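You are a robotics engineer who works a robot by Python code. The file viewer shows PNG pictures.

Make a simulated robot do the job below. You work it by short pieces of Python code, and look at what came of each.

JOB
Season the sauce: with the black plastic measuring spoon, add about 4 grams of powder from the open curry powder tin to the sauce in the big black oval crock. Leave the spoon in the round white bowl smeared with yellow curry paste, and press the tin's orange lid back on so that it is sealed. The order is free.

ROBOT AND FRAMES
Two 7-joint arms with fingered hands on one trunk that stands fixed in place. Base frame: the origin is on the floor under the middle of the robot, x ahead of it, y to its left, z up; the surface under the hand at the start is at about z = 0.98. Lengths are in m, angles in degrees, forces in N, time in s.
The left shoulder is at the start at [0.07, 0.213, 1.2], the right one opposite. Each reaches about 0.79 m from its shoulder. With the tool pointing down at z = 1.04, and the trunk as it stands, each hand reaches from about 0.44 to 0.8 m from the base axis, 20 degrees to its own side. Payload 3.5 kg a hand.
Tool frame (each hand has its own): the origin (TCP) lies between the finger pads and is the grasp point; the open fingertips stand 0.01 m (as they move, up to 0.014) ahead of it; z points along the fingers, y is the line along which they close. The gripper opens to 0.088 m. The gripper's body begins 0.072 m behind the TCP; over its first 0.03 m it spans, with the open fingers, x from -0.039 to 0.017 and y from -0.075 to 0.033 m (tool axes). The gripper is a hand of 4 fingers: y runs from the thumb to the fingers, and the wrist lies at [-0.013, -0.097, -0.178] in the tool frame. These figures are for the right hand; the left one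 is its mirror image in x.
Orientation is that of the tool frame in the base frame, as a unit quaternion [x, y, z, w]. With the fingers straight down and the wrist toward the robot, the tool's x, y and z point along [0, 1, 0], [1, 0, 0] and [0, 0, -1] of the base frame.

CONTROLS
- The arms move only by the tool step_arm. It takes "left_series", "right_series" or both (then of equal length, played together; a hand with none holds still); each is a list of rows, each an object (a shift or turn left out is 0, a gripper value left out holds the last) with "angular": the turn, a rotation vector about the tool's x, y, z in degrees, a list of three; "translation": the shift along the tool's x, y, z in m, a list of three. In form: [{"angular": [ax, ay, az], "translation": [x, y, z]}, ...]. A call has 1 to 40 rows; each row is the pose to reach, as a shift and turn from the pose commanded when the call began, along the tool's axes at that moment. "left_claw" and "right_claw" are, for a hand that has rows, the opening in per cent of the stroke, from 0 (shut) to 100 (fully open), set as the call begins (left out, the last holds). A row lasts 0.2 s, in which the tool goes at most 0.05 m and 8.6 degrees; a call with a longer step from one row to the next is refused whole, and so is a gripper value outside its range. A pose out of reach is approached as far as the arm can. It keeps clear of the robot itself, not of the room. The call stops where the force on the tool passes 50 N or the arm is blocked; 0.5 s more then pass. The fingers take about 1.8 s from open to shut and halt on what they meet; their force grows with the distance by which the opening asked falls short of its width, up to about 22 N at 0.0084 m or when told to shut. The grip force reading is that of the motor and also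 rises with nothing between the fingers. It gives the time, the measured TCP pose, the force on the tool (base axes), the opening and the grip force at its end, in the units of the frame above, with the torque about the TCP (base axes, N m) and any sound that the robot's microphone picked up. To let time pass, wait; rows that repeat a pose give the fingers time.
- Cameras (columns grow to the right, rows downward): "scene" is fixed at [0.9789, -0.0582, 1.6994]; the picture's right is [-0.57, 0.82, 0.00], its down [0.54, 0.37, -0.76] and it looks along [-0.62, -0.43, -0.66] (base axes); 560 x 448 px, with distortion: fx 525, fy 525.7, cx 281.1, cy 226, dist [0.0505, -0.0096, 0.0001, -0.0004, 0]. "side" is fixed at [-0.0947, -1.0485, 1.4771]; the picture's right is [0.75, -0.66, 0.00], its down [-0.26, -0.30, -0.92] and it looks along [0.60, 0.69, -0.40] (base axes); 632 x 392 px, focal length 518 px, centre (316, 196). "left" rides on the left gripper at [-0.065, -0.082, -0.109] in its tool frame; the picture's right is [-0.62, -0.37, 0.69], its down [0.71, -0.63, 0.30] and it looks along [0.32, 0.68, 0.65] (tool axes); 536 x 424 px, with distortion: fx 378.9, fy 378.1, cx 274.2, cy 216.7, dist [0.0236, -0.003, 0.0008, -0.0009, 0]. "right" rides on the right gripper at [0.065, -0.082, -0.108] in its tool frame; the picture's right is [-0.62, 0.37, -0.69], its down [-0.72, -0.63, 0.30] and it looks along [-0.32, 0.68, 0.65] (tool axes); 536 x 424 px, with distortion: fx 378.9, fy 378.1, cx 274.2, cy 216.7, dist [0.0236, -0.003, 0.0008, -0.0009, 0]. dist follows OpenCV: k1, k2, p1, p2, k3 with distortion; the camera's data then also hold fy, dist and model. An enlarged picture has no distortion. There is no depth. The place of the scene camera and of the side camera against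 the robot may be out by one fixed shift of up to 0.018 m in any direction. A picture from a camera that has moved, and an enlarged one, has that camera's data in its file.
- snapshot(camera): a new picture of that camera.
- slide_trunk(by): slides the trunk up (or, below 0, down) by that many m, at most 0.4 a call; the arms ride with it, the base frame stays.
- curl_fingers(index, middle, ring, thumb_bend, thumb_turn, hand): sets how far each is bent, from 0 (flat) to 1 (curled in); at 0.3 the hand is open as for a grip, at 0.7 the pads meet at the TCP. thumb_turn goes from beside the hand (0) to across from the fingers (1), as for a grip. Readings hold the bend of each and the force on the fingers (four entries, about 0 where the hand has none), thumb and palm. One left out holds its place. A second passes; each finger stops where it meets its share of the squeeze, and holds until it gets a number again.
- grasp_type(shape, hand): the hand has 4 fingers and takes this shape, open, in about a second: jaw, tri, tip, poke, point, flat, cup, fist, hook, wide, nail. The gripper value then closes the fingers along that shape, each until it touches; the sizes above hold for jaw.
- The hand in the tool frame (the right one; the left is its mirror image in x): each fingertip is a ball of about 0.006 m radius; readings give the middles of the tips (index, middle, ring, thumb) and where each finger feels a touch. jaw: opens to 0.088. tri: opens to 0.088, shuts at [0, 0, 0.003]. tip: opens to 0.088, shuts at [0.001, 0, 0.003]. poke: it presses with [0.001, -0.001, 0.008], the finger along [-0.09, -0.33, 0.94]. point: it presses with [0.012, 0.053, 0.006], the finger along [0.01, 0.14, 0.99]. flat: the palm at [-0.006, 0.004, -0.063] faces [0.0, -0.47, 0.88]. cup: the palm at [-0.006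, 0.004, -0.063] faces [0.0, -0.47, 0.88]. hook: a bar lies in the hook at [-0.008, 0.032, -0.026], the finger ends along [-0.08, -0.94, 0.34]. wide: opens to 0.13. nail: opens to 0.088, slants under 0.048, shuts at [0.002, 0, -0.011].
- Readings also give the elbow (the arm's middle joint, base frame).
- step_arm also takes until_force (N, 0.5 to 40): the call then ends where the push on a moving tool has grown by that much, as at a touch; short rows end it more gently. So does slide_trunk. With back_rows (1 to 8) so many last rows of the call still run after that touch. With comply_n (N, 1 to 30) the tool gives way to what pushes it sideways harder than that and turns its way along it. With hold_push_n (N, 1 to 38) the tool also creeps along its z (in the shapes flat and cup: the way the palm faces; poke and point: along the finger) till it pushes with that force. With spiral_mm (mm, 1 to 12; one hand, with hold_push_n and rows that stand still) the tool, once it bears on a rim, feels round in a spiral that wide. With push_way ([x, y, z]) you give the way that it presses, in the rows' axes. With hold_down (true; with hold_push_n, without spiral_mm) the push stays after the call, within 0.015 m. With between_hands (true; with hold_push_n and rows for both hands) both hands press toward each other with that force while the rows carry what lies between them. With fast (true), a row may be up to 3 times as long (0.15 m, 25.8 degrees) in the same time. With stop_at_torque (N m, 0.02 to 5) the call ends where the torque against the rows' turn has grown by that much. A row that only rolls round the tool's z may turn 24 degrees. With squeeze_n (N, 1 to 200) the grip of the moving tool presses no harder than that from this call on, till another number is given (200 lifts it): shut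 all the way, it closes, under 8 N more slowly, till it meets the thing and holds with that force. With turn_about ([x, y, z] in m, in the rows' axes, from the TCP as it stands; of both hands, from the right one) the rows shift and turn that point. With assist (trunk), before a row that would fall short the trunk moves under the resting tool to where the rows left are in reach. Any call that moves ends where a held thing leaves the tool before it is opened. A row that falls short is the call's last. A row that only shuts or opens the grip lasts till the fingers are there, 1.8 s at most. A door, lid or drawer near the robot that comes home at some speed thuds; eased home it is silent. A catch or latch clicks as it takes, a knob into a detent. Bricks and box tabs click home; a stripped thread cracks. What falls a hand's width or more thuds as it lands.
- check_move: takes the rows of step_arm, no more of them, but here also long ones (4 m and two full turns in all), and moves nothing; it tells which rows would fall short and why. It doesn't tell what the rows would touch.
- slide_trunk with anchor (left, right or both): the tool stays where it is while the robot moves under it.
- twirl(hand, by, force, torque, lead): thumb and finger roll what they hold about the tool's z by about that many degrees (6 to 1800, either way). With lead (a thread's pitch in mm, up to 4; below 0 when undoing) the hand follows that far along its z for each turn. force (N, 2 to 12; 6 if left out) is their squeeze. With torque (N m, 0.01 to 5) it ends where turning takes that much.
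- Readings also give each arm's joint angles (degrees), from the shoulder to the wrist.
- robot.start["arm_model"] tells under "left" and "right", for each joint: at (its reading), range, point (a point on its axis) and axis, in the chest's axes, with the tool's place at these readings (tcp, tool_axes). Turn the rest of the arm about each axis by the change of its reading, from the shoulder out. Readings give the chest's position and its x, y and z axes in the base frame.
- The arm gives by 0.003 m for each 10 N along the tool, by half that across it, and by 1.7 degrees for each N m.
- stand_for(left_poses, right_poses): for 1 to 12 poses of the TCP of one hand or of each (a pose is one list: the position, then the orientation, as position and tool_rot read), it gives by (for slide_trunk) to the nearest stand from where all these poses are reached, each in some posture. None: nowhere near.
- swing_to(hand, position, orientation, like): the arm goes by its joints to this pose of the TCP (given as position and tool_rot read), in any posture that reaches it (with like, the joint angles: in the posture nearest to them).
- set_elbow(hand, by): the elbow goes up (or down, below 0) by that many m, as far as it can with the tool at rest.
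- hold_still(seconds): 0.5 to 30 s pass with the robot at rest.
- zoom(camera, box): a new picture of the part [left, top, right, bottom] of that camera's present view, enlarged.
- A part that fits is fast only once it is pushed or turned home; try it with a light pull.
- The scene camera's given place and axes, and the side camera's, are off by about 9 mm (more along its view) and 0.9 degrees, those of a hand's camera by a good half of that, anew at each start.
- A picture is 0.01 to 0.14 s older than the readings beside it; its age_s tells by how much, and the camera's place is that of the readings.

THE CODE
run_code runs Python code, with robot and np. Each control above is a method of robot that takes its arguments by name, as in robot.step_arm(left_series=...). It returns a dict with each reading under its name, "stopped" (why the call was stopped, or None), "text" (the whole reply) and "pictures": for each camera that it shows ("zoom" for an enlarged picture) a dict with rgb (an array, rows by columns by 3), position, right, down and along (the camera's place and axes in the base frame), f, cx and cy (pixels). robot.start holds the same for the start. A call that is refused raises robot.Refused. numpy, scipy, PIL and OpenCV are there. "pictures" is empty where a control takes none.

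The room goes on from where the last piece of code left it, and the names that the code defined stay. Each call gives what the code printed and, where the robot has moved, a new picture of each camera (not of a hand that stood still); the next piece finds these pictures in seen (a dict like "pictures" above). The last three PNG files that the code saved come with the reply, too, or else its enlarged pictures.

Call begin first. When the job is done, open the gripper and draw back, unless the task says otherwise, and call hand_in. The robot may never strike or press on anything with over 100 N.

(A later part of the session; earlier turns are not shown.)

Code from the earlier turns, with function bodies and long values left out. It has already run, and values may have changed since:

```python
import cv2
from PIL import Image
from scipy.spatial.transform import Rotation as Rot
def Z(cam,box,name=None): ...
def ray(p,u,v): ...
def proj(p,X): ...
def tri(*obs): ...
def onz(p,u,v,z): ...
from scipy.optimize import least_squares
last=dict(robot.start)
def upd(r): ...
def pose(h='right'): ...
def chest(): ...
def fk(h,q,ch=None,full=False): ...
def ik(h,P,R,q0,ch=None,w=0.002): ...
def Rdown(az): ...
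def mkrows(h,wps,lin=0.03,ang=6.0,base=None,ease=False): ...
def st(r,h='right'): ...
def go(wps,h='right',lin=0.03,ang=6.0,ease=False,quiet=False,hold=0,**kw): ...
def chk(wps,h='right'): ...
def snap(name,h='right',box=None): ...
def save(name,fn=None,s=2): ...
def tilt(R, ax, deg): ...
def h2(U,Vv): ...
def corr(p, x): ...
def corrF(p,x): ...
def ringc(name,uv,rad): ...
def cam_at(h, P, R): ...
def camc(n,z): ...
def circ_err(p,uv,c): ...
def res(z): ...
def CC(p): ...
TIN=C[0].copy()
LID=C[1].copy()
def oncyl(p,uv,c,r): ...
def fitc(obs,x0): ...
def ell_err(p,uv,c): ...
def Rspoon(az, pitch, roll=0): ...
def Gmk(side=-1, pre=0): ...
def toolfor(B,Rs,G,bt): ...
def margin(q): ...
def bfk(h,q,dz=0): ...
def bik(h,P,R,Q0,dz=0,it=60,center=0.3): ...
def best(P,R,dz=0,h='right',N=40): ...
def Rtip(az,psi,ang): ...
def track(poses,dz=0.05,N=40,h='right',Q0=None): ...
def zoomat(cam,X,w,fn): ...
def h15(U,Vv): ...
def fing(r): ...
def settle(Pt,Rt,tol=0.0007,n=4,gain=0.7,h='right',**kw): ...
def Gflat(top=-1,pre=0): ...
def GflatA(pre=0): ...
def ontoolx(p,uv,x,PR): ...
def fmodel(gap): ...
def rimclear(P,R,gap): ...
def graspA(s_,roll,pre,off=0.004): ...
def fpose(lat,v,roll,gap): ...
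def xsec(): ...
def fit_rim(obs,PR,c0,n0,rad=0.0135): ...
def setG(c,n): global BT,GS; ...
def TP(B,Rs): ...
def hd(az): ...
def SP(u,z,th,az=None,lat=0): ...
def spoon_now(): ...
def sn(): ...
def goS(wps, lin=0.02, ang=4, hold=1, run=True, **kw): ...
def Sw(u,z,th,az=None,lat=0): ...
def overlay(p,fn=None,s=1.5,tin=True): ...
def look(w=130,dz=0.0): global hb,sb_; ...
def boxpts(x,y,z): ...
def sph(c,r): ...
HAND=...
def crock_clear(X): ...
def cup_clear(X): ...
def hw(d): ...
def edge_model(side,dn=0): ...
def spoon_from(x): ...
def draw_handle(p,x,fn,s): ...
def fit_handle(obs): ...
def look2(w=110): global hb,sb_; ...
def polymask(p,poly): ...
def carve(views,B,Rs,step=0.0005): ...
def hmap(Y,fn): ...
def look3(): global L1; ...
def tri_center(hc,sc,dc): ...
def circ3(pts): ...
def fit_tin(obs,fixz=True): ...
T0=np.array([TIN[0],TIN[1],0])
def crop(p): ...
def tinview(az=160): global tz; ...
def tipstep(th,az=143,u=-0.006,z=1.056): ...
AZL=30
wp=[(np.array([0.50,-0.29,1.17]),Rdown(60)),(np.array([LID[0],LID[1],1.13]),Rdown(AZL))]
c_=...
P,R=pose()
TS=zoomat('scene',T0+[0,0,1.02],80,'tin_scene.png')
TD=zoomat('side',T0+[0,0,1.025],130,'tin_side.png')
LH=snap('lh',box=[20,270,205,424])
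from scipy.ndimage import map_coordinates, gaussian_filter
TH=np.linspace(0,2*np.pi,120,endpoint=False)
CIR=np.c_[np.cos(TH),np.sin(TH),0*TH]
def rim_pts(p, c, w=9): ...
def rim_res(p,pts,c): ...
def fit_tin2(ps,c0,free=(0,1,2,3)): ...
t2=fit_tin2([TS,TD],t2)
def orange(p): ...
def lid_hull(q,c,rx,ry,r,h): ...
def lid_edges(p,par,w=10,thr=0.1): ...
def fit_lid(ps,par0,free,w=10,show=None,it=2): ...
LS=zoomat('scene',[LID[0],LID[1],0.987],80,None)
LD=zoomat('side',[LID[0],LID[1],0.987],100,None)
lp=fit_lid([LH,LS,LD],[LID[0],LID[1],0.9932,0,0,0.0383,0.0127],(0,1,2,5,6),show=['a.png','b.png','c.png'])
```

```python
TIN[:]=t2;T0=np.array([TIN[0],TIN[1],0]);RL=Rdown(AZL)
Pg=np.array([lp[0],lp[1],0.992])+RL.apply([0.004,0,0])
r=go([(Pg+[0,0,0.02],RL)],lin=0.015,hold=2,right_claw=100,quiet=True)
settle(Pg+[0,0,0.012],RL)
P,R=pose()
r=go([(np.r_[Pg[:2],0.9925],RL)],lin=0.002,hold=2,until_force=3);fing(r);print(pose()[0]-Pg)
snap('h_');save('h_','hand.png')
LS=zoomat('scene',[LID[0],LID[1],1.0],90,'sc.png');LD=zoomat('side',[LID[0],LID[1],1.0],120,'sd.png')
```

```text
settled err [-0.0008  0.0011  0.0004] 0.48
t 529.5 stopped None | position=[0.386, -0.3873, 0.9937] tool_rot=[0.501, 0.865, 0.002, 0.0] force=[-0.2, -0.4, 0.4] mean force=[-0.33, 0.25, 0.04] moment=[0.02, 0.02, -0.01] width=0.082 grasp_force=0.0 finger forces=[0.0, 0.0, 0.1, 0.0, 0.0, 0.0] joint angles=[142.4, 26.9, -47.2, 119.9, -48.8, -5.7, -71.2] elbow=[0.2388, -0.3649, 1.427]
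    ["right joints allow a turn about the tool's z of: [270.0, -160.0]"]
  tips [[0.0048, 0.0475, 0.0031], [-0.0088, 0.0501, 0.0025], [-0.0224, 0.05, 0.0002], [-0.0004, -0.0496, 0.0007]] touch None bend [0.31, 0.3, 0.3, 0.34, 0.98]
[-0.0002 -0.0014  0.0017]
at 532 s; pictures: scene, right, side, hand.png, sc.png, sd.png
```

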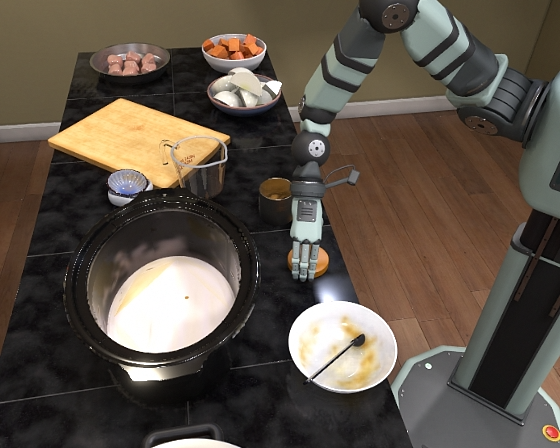

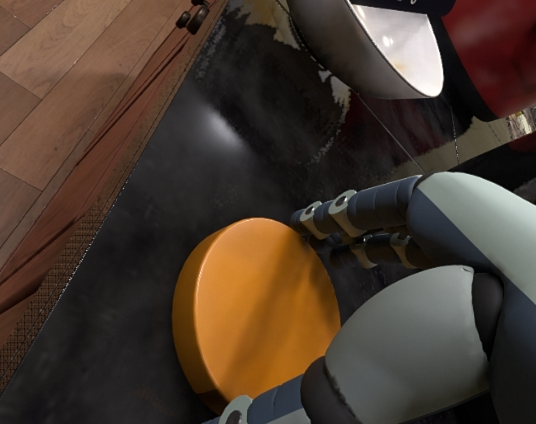

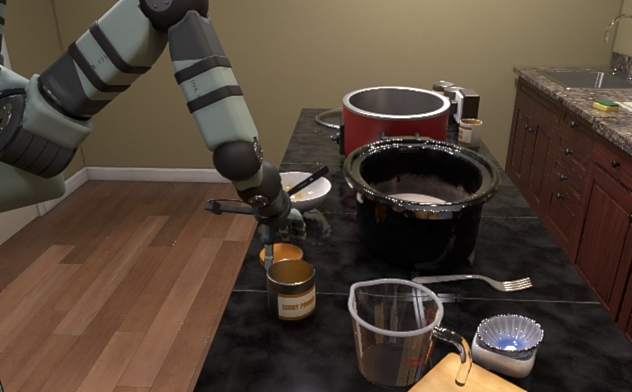

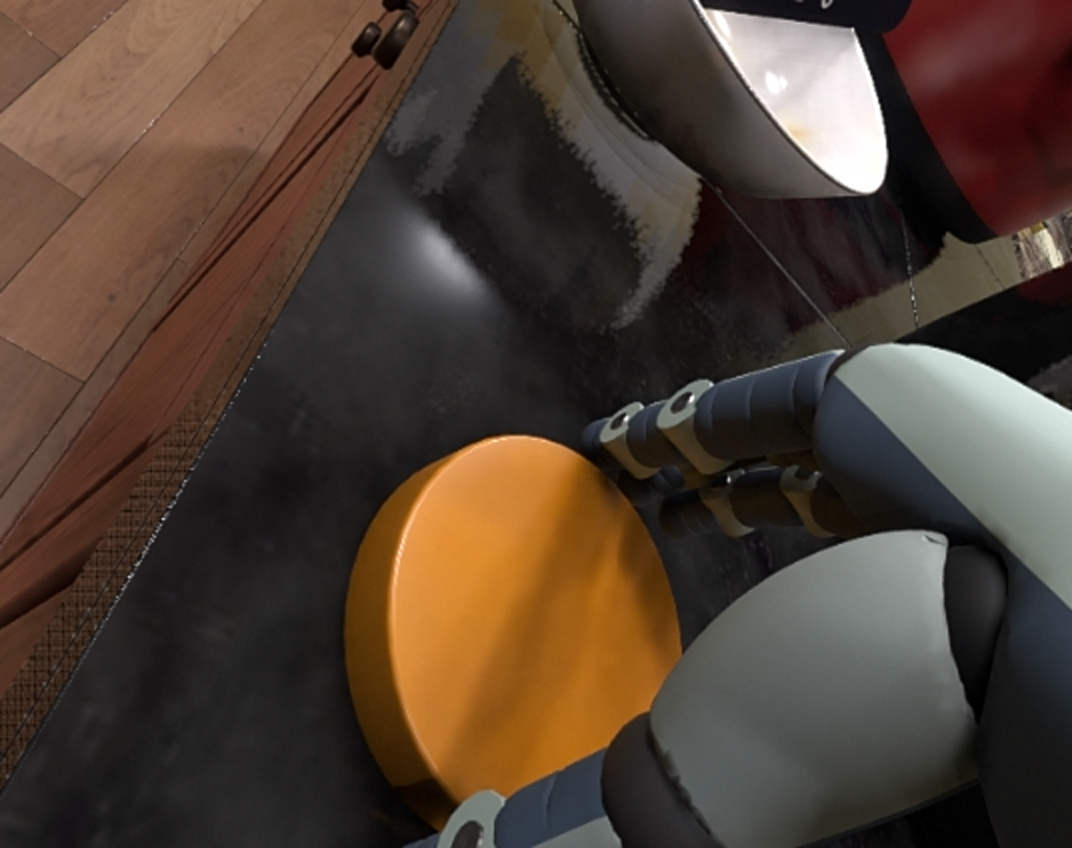

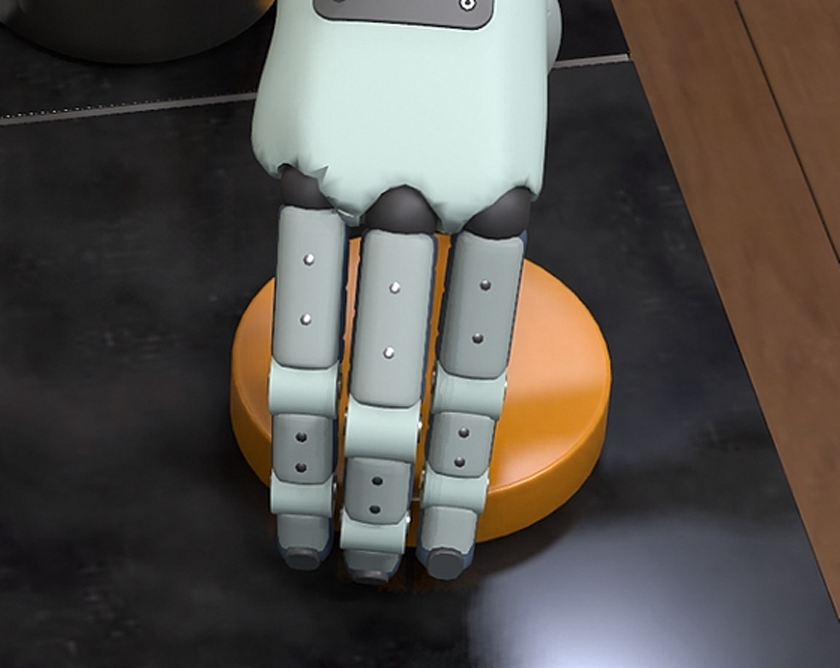

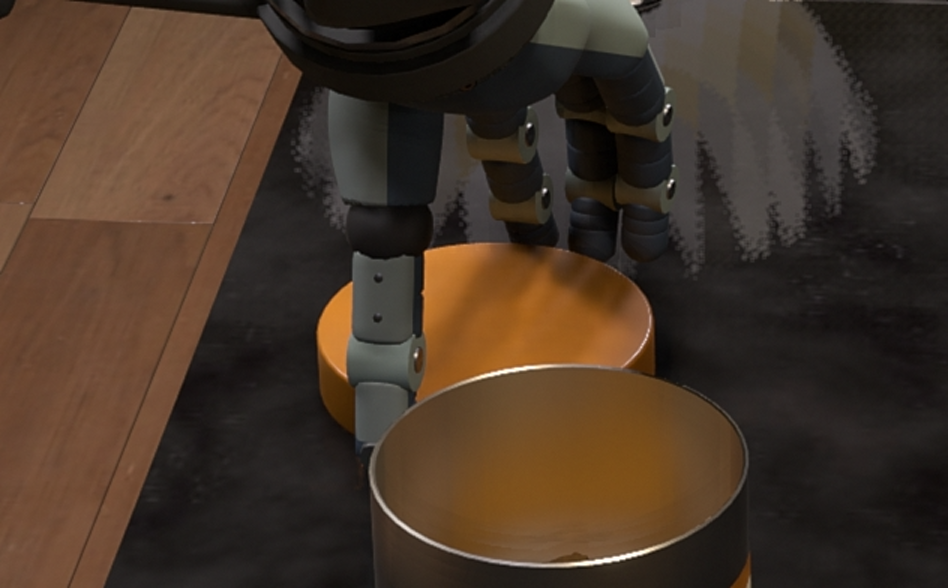

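```python
r=go([(np.r_[Pg[:2],0.9912],RL)],lin=0.001,hold=2,until_force=3);print(pose()[0]-Pg)
P,R=pose()
r=go([(P,R)],hold=7,right_claw=0,squeeze_n=8);fing(r)
snap('h_');save('h_','hand.png')
LS=zoomat('scene',[LID[0],LID[1],1.0],90,'sc.png');LD=zoomat('side',[LID[0],LID[1],1.0],120,'sd.png')
```

```text
t 534.7 stopped None | position=[0.3864, -0.3855, 0.9914] tool_rot=[0.497, 0.868, 0.0, 0.005] force=[0.1, 0.8, -0.9] mean force=[0.0, 0.09, 0.13] moment=[-0.03, -0.02, -0.01] width=0.082 grasp_force=0.1 finger forces=[0.0, 0.1, 0.0, 0.0, 0.1, 0.0] joint angles=[141.9, 27.0, -46.9, 120.1, -48.8, -5.0, -72.1] elbow=[0.2431, -0.3618, 1.4274]
    ["right joints allow a turn about the tool's z of: [270.0, -160.0]"]
[ 0.0002  0.0004 -0.0006]
t 536.9 stopped None | position=[0.3865, -0.3855, 0.9915] tool_rot=[0.497, 0.868, 0.0, 0.005] force=[0.1, 0.0, -0.5] mean force=[0.04, -0.11, 0.1] moment=[-0.02, -0.04, -0.02] width=0.0726 grasp_force=7.9 finger forces=[3.1, 4.1, 0.8, 0.0, 8.2, 0.0] joint angles=[141.9, 27.0, -46.9, 120.1, -48.8, -5.0, -72.1] elbow=[0.2431, -0.3618, 1.4274]
    ["right joints allow a turn about the tool's z of: [270.0, -160.0]"]
  tips [[0.0049, 0.0441, 0.0044], [-0.0096, 0.0431, 0.0027], [-0.0228, 0.0399, 0.0002], [0.0001, -0.0407, 0.0031]] touch [[0.0054, 0.0389, -0.0006], [-0.0097, 0.0385, 0.0029], [-0.0204, 0.0357, 0.0004], [0.0, -0.0376, -0.0004]] bend [0.35, 0.36, 0.4, 0.39, 0.98]
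at 537 s; pictures: scene, right, side, hand.png, sc.png, sd.png
```

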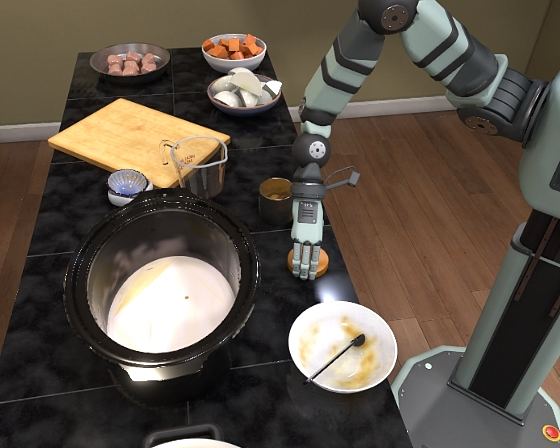

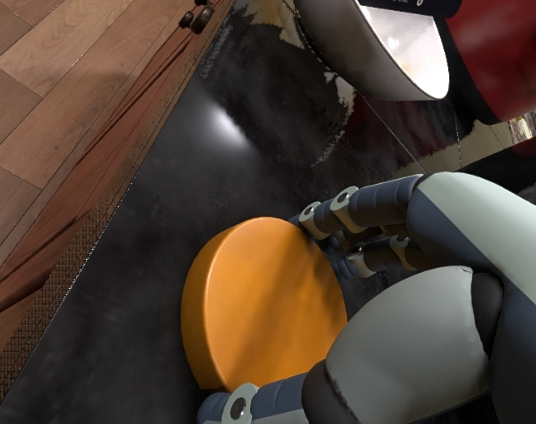

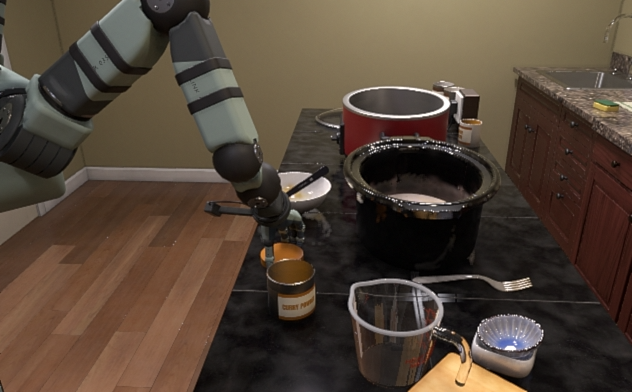

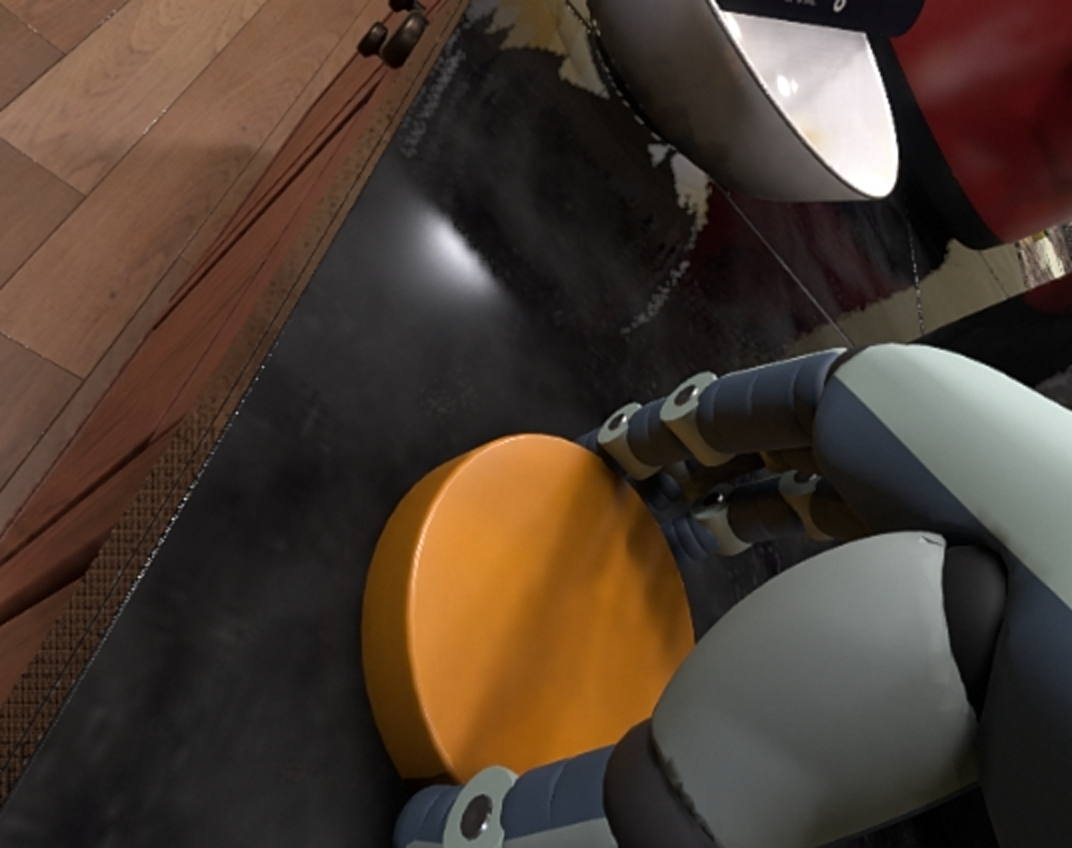

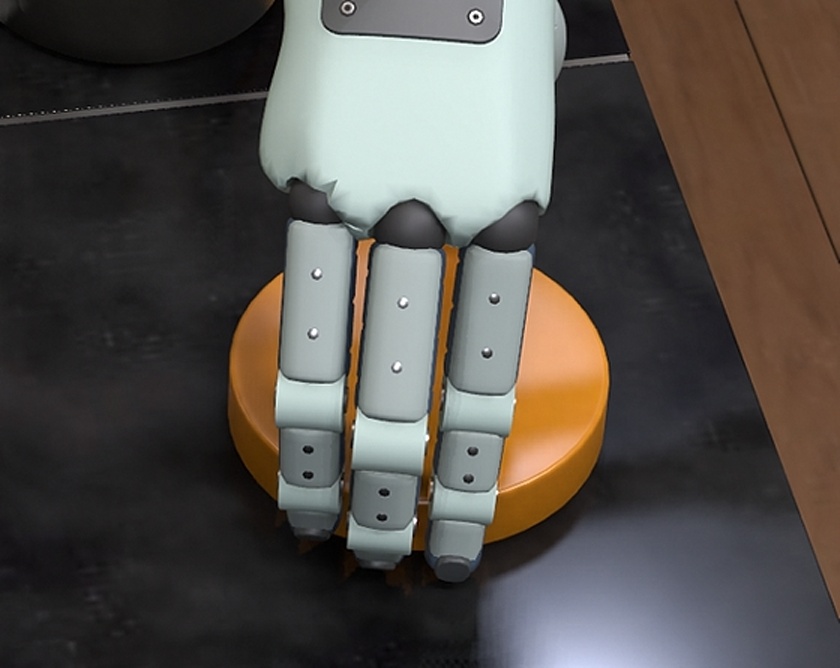

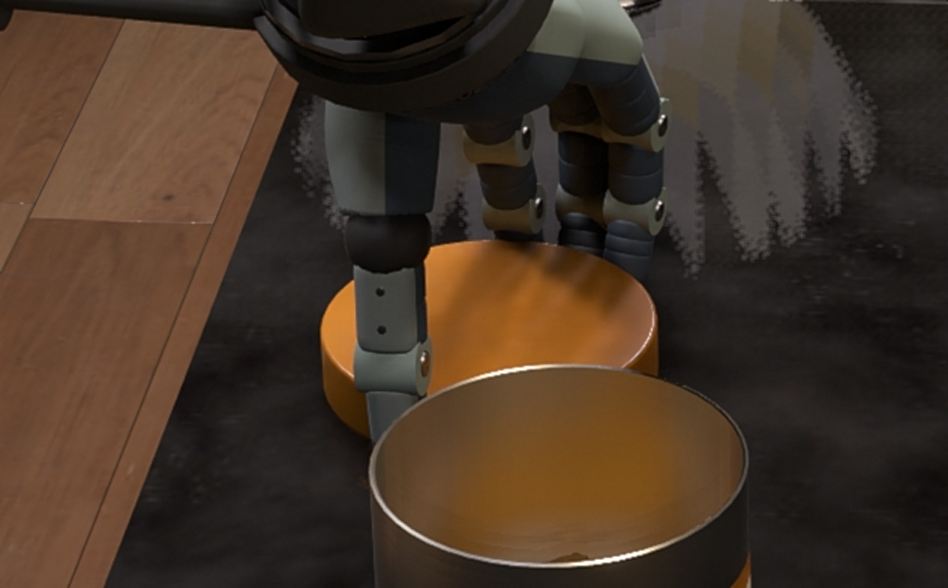

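```python
P,R=pose();LT=R.inv().apply(np.array([0.3888,-0.3892,0.9936])-P);print(LT)
r=go([(P+[0,0,0.015],R)],lin=0.004,hold=0,quiet=True);fing(r)
r=go([(P+[0,0,0.10],R)],lin=0.012,hold=1,quiet=True);fing(r)
def lid_target(zb,off=(0,0),Rt=None):
    Rt=RL if Rt is None else Rt
    return np.array([TIN[0]+off[0],TIN[1]+off[1],zb+0.0136])-Rt.apply(LT),Rt
if r['right_width']>0.06:
    r=go([lid_target(1.08),lid_target(1.068)],lin=0.012,hold=2);fing(r)
def lidlook(zc=1.06,show=True):
    global LH,LS,LD,lpar
    P,R=pose();c=P+R.apply(LT)
    LH=snap('lh',box=[150,195,400,393]);LS=zoomat('scene',T0+[0,0,zc],80,None);LD=zoomat('side',T0+[0,0,zc],100,None)
    lpar=fit_lid([LH,LS,LD],[*c,0,0,0.0384,0.0136],(0,1,2,3,4),w=14,show=['a.png','b.png','c.png'] if show else None,it=3)
    print('in hand',R.inv().apply(lpar[:3]-P).round(4),'vs tin mm',((lpar[:2]-TIN[:2])*1000).round(1),'bottom over rim mm',((lpar[2]-0.0136-TIN[2])*1000).round(1))
lidlook()
```

```text
[-0.0044  0.0001 -0.0021]
  tips [[0.0052, 0.0433, 0.0045], [-0.0096, 0.0431, 0.0027], [-0.0228, 0.0399, 0.0002], [0.0001, -0.0407, 0.0031]] touch [[0.0045, 0.0388, -0.0012], [-0.0101, 0.0392, 0.0032], [-0.0198, 0.0356, -0.0001], [0.0002, -0.0369, 0.0002]] bend [0.35, 0.36, 0.4, 0.39, 0.98]
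  tips [[0.0051, 0.0432, 0.0043], [-0.0096, 0.0431, 0.0027], [-0.0229, 0.0392, 0.0003], [-0.0003, -0.0411, 0.0016]] touch [[0.005, 0.0381, -0.0028], [-0.0104, 0.0383, 0.0038], [-0.0204, 0.0349, 0.0008], [0.0002, -0.0364, 0.0012]] bend [0.34, 0.36, 0.4, 0.41, 0.99]
t 543.7 stopped None | position=[0.3088, -0.5145, 1.0817] tool_rot=[0.501, 0.866, -0.002, -0.003] force=[-0.3, -0.1, -0.2] mean force=[0.56, 0.03, -0.24] moment=[0.04, 0.03, 0.02] width=0.0731 grasp_force=8.1 finger forces=[2.6, 4.0, 0.8, 0.1, 7.3, 0.0] joint angles=[155.8, 32.8, -74.6, 103.2, -64.1, -31.8, -67.9] elbow=[0.1732, -0.3968, 1.451]
    ["right joints allow a turn about the tool's z of: [300.0, -140.0]"]
  tips [[0.0051, 0.0432, 0.0043], [-0.0088, 0.0428, 0.0045], [-0.0228, 0.038, 0.0015], [-0.0009, -0.041, 0.0021]] touch [[0.0047, 0.0374, -0.0019], [-0.0091, 0.0392, 0.0039], [-0.0207, 0.0347, 0.0012], [-0.0007, -0.0366, 0.0016]] bend [0.34, 0.36, 0.4, 0.4, 0.99]
lid [ 0.3118 -0.5178  1.0852] tilt [ 1.4 -1.1] r,h [0.0384 0.0136] [57, 71, 62] med res mm 0.237
in hand [-0.0043  0.0009 -0.0035] vs tin mm [2.3 0.8] bottom over rim mm 22.0
at 544 s; pictures: scene, right, side, a.png, b.png, c.png
```

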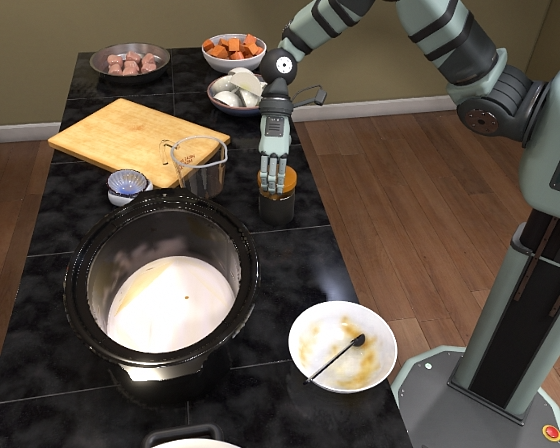

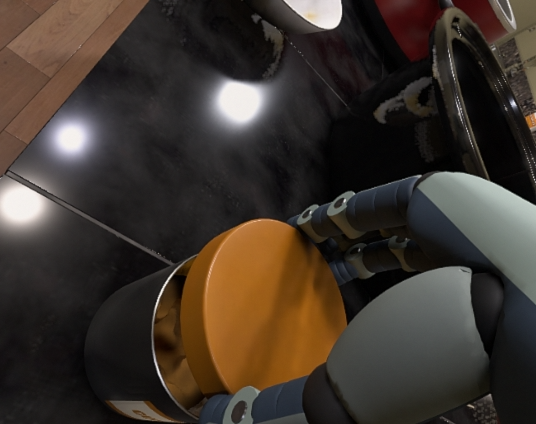

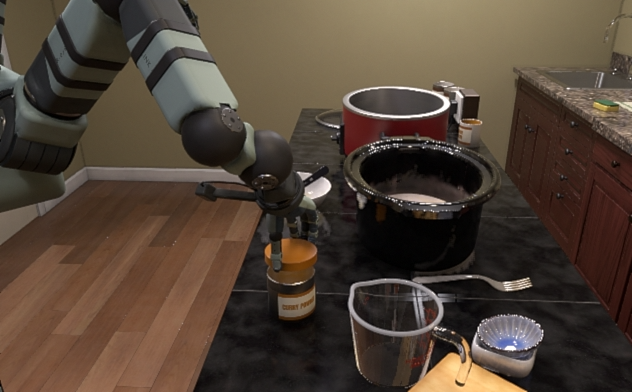

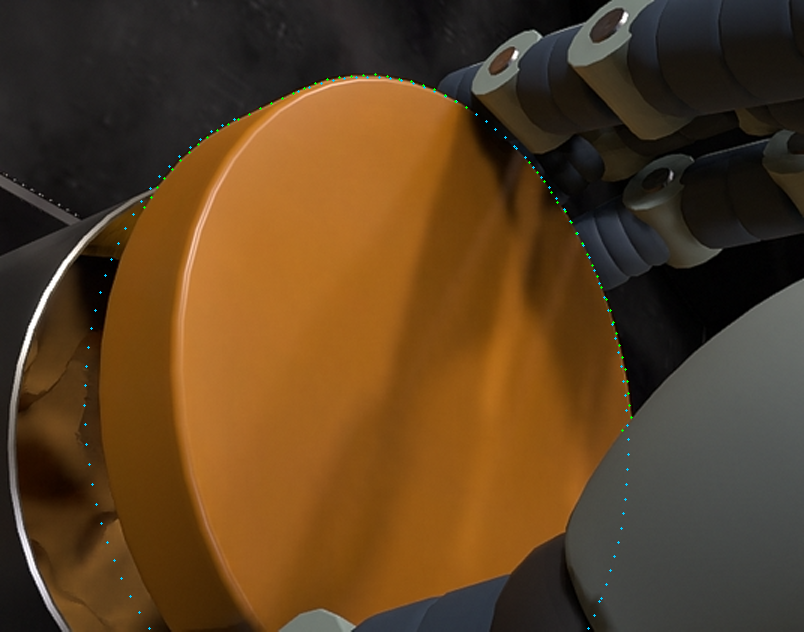

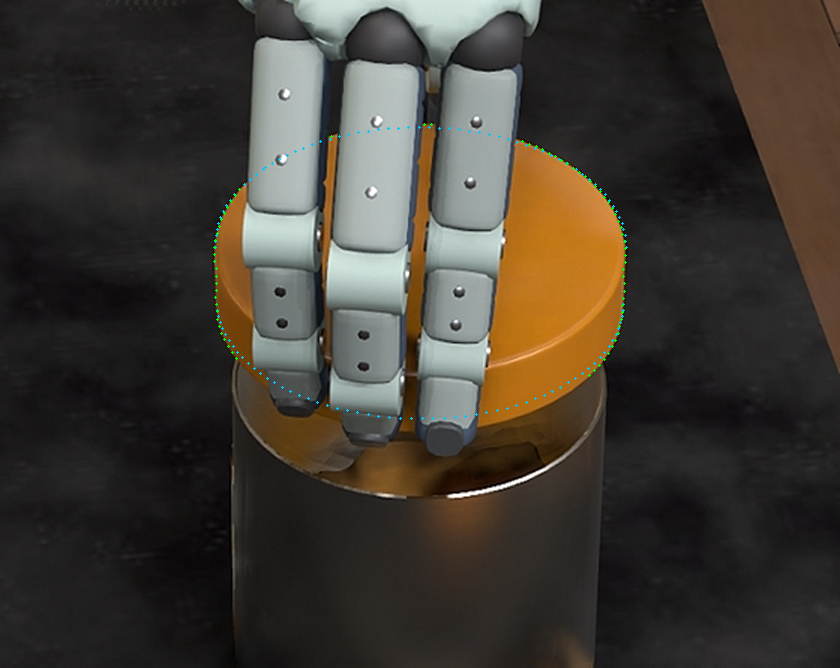

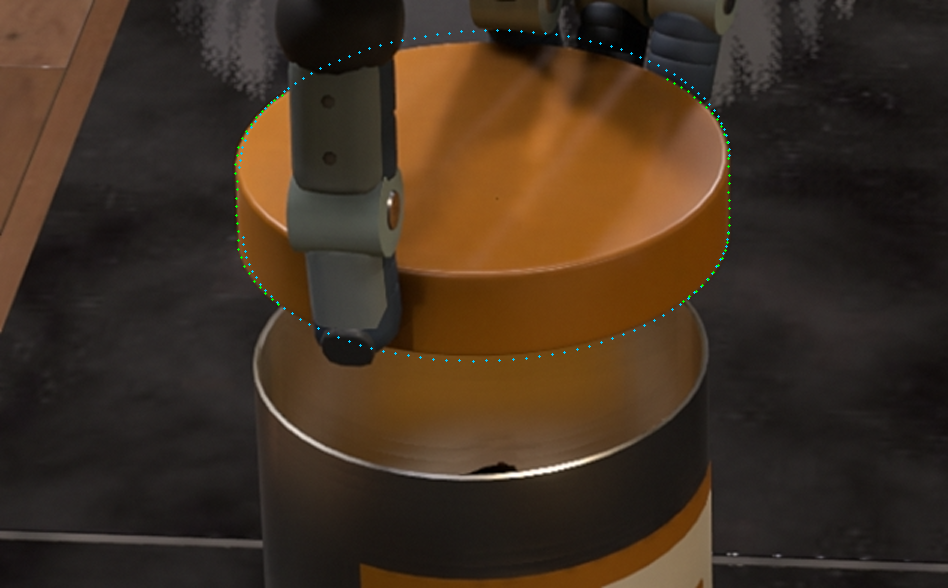

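```python
def lid_edges(p,par,w=10,thr=0.1):
    q=CC(p);hull=lid_hull(q,par[:3],*par[3:])[:,0].astype(float);lum=p['rgb'].astype(float)
    H_=np.r_[hull,hull[:1]];d=np.r_[0,np.cumsum(np.linalg.norm(np.diff(H_,axis=0),axis=1))];t=np.linspace(0,d[-1],200,endpoint=False)
    uv=np.c_[np.interp(t,d,H_[:,0]),np.interp(t,d,H_[:,1])];tt=np.roll(uv,-1,0)-np.roll(uv,1,0);n=np.c_[tt[:,1],-tt[:,0]];n/=np.linalg.norm(n,axis=1)[:,None]
    if ((uv-uv.mean(0))*n).sum()<0: n=-n
    rb=gaussian_filter(lum[...,0]-lum[...,2],0.7);o=orange(p);s=np.arange(-w,w+.01,0.2);out=[]
    for a,b in zip(uv,n):
        X=a+s[:,None]*b
        if X.min()<2 or X[:,0].max()>o.shape[1]-3 or X[:,1].max()>o.shape[0]-3: continue
        v=map_coordinates(rb,[X[:,1],X[:,0]],order=1);ov=map_coordinates(o,[X[:,1],X[:,0]],order=1)
        if v[:8].mean()<25 or ov[:8].mean()<0.22: continue
        gq=np.gradient(v)*5;i=gq.argmin()
        if 3<i<len(s)-4 and gq[i]<-3.5: out.append(X[i])
    return np.array(out)
def lidfit(show=True):
    global lpar
    P,R=pose();c=P+R.apply(LT)
    p0=fit_lid([LS,LD],[*c,0,0,0.0384,0.0134],(0,1,2),w=14,it=2)
    lpar=fit_lid([LS,LD],p0,(0,1,2,3,4),w=10,show=['b.png','c.png'] if show else None,it=2)
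    ph=fit_lid([LH],lpar,(0,1),w=14,show=['a.png'] if show else None,it=2)
    print('in hand',R.inv().apply(lpar[:3]-P).round(4),'vs tin mm',((lpar[:2]-TIN[:2])*1000).round(1),'bottom over rim mm',((lpar[2]-0.0134-TIN[2])*1000).round(1))
lidfit()
th_=fit_tin2([LH],TIN,(0,1))
```

```text
lid [ 0.3118 -0.5176  1.0843] tilt [0. 0.] r,h [0.0384 0.0134] [110, 120] med res mm 0.234
lid [ 0.3127 -0.5173  1.0844] tilt [-0.3  1.5] r,h [0.0384 0.0134] [114, 121] med res mm 0.1
lid [ 0.3139 -0.5174  1.0844] tilt [-0.3  1.5] r,h [0.0384 0.0134] [105] med res mm 0.158
in hand [-0.0043  0.002  -0.0027] vs tin mm [3.2 1.3] bottom over rim mm 21.4
tin [ 0.3117 -0.5189  1.0496  0.0357] [18] med res mm 0.048
at 544 s; pictures: b.png, c.png, a.png
```

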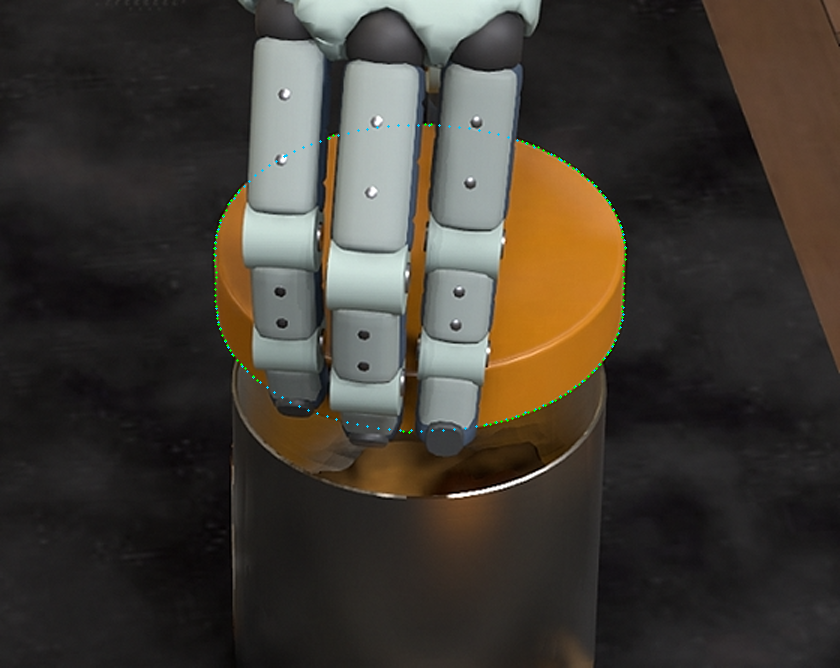

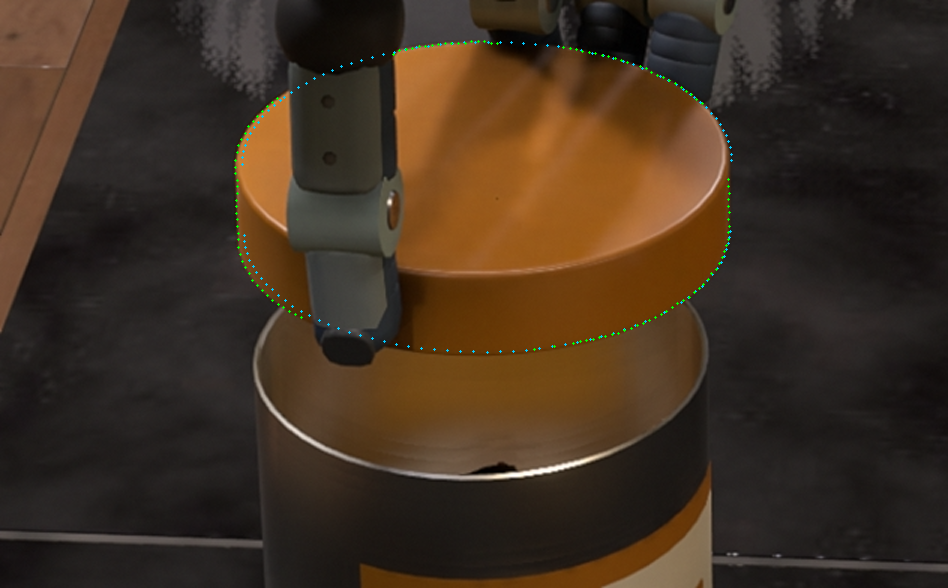

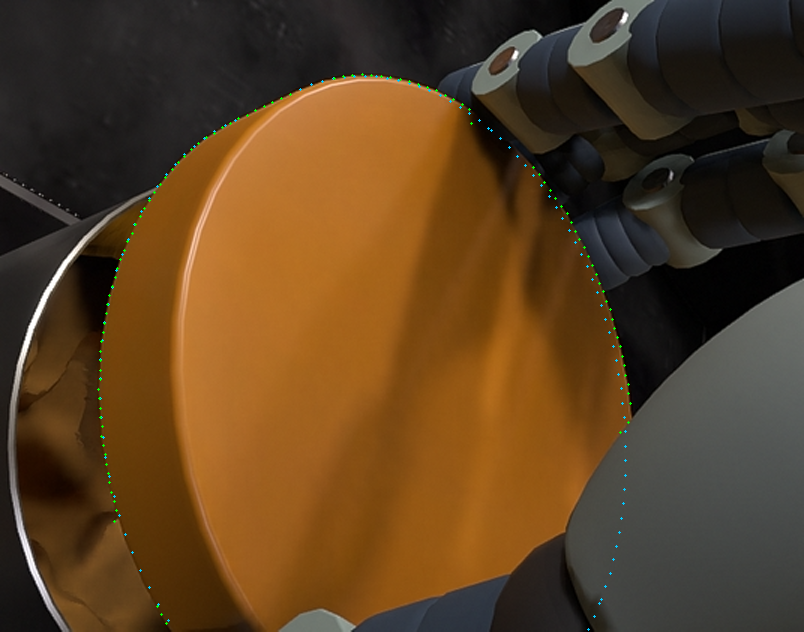

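```python
P,R=pose();LT=R.inv().apply(lpar[:3]-P)
RL2=Rot.from_rotvec(-np.radians(1.2)*hd(135))*R
Pt,_=lid_target(TIN[2]+0.0045,Rt=RL2)
r=go([(Pt+[0,0,0.003],RL2)],lin=0.004,hold=1,until_force=3,quiet=True)
settle(Pt,RL2,tol=0.0006,n=4);fing(last)
def lidlook(zc=1.055,show=True):
    global LH,LS,LD
    LH=snap('lh',box=[150,195,400,393]);LS=zoomat('scene',T0+[0,0,zc],80,None);LD=zoomat('side',T0+[0,0,zc],100,None);lidfit(show)
lidlook()
```

```text
settled err [-0.0003 -0.0004  0.0005] 0.26
  tips [[0.0051, 0.0432, 0.0043], [-0.0088, 0.0436, 0.0044], [-0.0228, 0.038, 0.0015], [-0.0006, -0.0409, 0.0037]] touch [[0.0049, 0.0383, -0.0008], [-0.0099, 0.039, 0.0041], [-0.02, 0.0352, -0.0005], [-0.0013, -0.0384, 0.0008]] bend [0.34, 0.36, 0.4, 0.39, 0.99]
lid [ 0.3085 -0.52    1.0682] tilt [0. 0.] r,h [0.0384 0.0134] [119, 144] med res mm 0.222
lid [ 0.3082 -0.5201  1.0681] tilt [-0.8 -0.6] r,h [0.0384 0.0134] [112, 145] med res mm 0.112
lid [ 0.3059 -0.5201  1.0681] tilt [-0.8 -0.6] r,h [0.0384 0.0134] [104] med res mm 0.126
in hand [-0.0048  0.0005 -0.0026] vs tin mm [-1.3 -1.5] bottom over rim mm 5.1
at 548 s; pictures: scene, right, side, b.png, c.png, a.png
```

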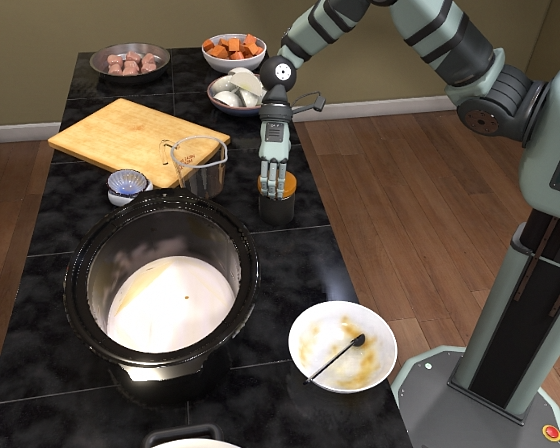

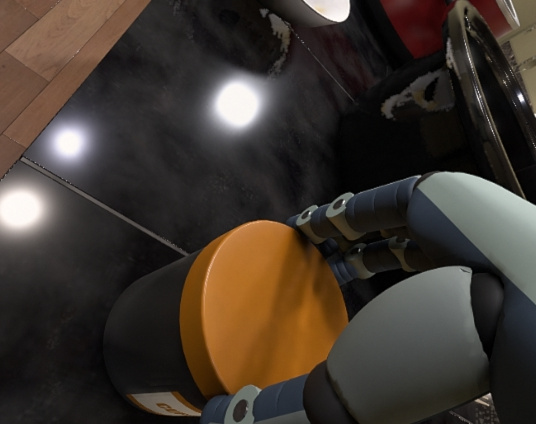

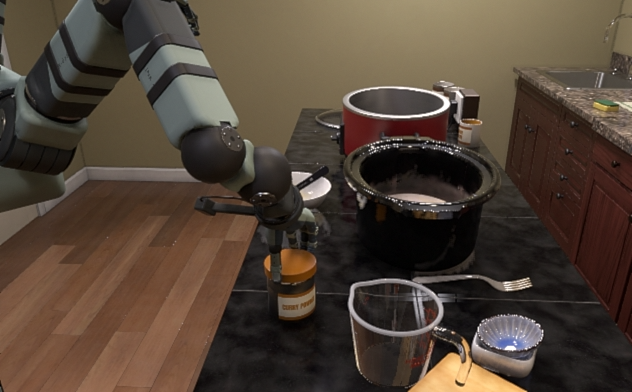

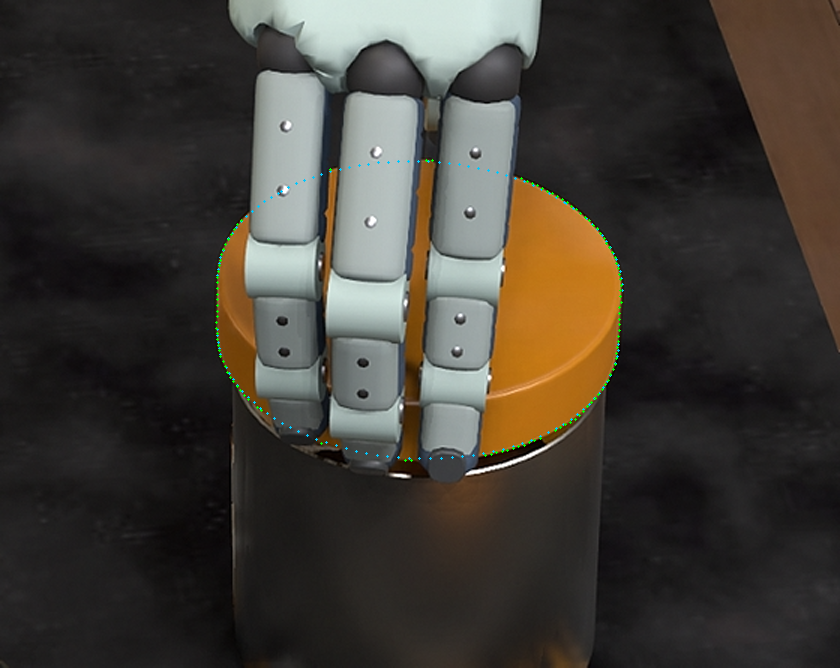

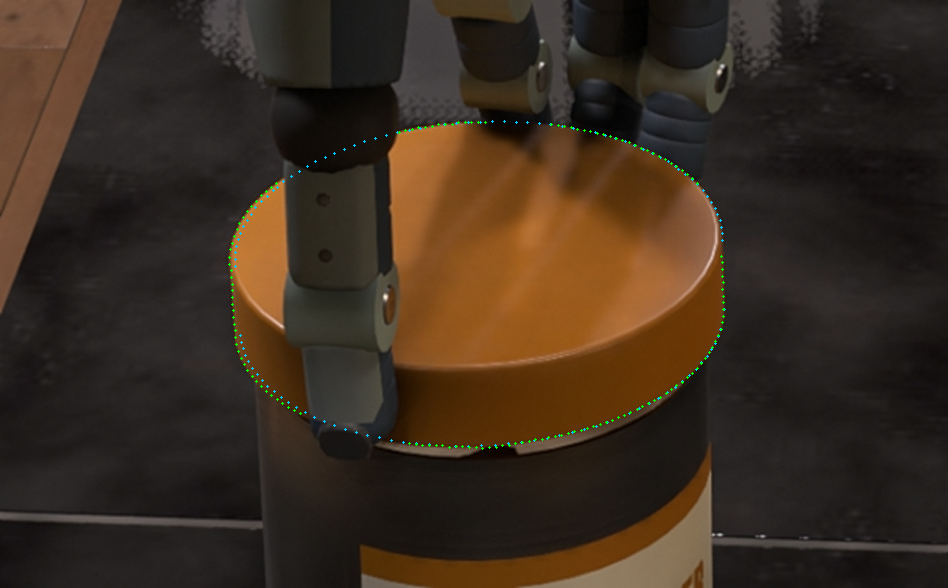

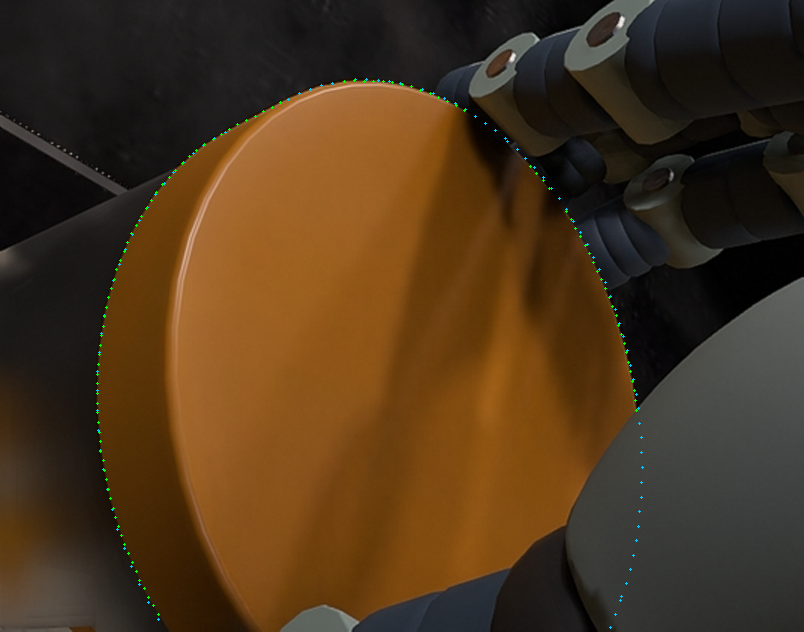

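```python
def rel(d,rv=(0,0,0),n=2,hold=2,about=None,**kw):
    P,R=pose();t=R.inv().apply(d);a=R.inv().apply(rv)
    rows=[{'translation':(t*i/n).tolist(),'angular':(a*i/n).tolist()} for i in range(1,n+1)];rows+=[rows[-1]]*hold
    if about is not None: kw['turn_about']=list(map(float,about))
    r=upd(robot.step_arm(right_series=rows,**kw));st(r,'right');return r
r=rel([0.0012,0.0014,-0.0025],rv=(0.5,0.4,0),about=LT+[0,0,0.007])
lidlook()
```

```text
t 548.6 stopped None | position=[0.3066, -0.5149, 1.0641] tool_rot=[0.501, 0.865, 0.01, -0.003] force=[-0.2, -0.1, -1.4] mean force=[-0.15, -0.34, -0.26] moment=[-0.01, 0.01, -0.02] width=0.0745 grasp_force=7.9 finger forces=[2.5, 4.1, 0.7, 0.0, 7.3, 0.1] joint angles=[154.8, 36.1, -73.9, 102.5, -64.1, -30.8, -69.5] elbow=[0.1708, -0.4104, 1.4367]
    ["right joints allow a turn about the tool's z of: [310.0, -140.0]"]
lid [ 0.3095 -0.5186  1.0659] tilt [0. 0.] r,h [0.0384 0.0134] [117, 145] med res mm 0.161
lid [ 0.3093 -0.5187  1.0658] tilt [-0.3 -0.7] r,h [0.0384 0.0134] [115, 146] med res mm 0.121
lid [ 0.3095 -0.5197  1.0658] tilt [-0.3 -0.7] r,h [0.0384 0.0134] [110] med res mm 0.037
in hand [-0.0046  0.0004 -0.0018] vs tin mm [-0.2 -0.1] bottom over rim mm 2.8
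at 549 s; pictures: scene, side, b.png, c.png, a.png
```

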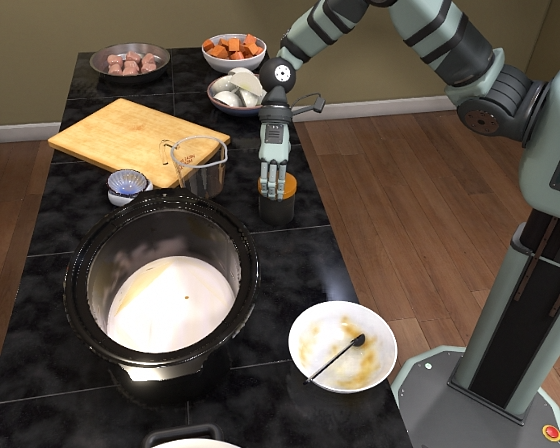

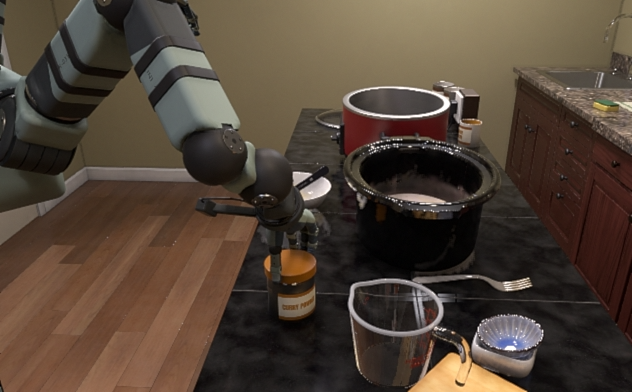

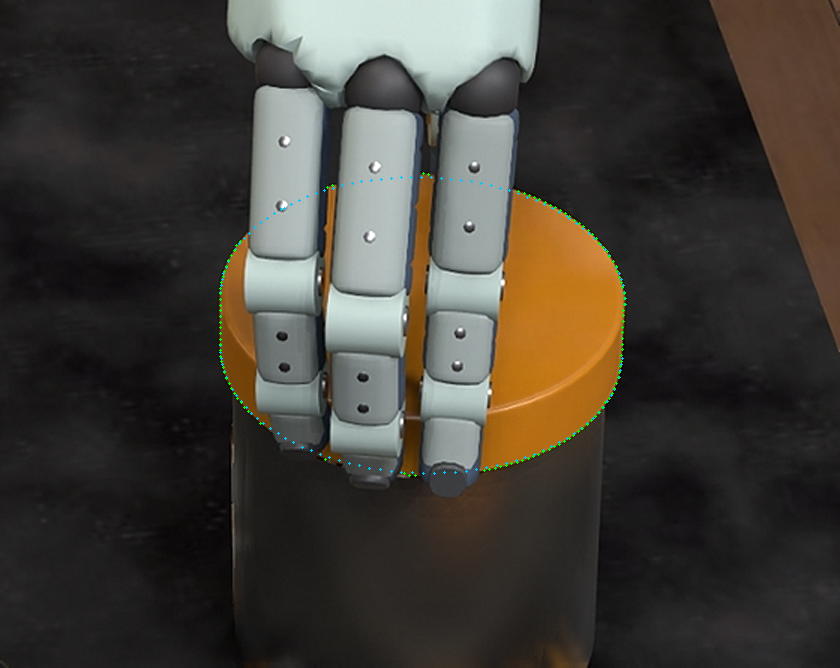

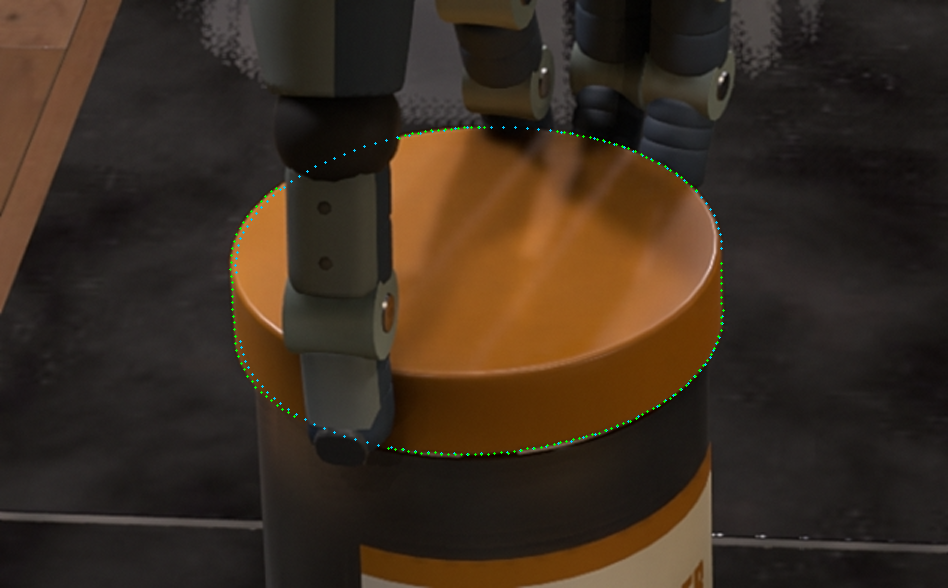

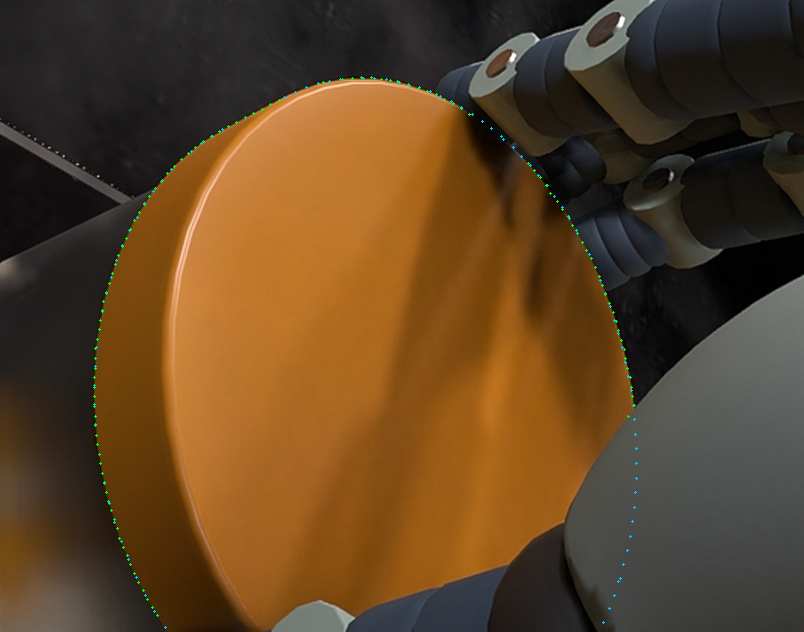

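```python
r=rel([0.0001,0,-0.016],n=20,hold=1,until_force=3);fing(r);print([l for l in r['text'].split('\n') if 'sound' in l or 'stop' in l])
lidlook(1.05)
```

```text
t 553.0 stopped stopped in row 19 (right hand): the force on the tool changed by as much as was asked; the commanded pose now lies on the row's line, as far along as the tool got | position=[0.3075, -0.5126, 1.0503] tool_rot=[0.5, 0.866, 0.012, -0.003] force=[-0.3, 0.1, 1.5] moment=[0.03, 0.0, -0.01] width=0.0745 grasp_force=8.3 finger forces=[2.5, 4.3, 0.6, 0.1, 7.6, 0.1] joint angles=[153.2, 37.5, -72.9, 102.6, -63.4, -29.3, -71.0] elbow=[0.1728, -0.4135, 1.4299]
    ["right joints allow a turn about the tool's z of: [310.0, -140.0]", "stopped in row 19 (right hand): the force on the tool changed by as much as was asked; the commanded pose now lies on the row's line, as far along as the tool got"]
  tips [[0.0051, 0.0432, 0.0043], [-0.0088, 0.0436, 0.0044], [-0.0228, 0.038, 0.0015], [0.0005, -0.0405, 0.0029]] touch [[0.005, 0.0381, -0.0024], [-0.0096, 0.0392, 0.0035], [-0.0204, 0.0348, 0.0006], [-0.0002, -0.0374, 0.0002]] bend [0.34, 0.37, 0.4, 0.39, 0.99]
["stopped in row 19 (right hand): the force on the tool changed by as much as was asked; the commanded pose now lies on the row's line, as far along as the tool got"]
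lid [ 0.3093 -0.5179  1.0523] tilt [0. 0.] r,h [0.0384 0.0134] [112, 144] med res mm 0.125
lid [ 0.3094 -0.5178  1.0524] tilt [ 0.5 -0.6] r,h [0.0384 0.0134] [111, 143] med res mm 0.114
lid [ 0.3099 -0.5177  1.0524] tilt [ 0.5 -0.6] r,h [0.0384 0.0134] [112] med res mm 0.054
in hand [-0.0055 -0.0009 -0.0022] vs tin mm [-0.1  0.8] bottom over rim mm -10.6
at 553 s; pictures: scene, right, side, b.png, c.png, a.png
```

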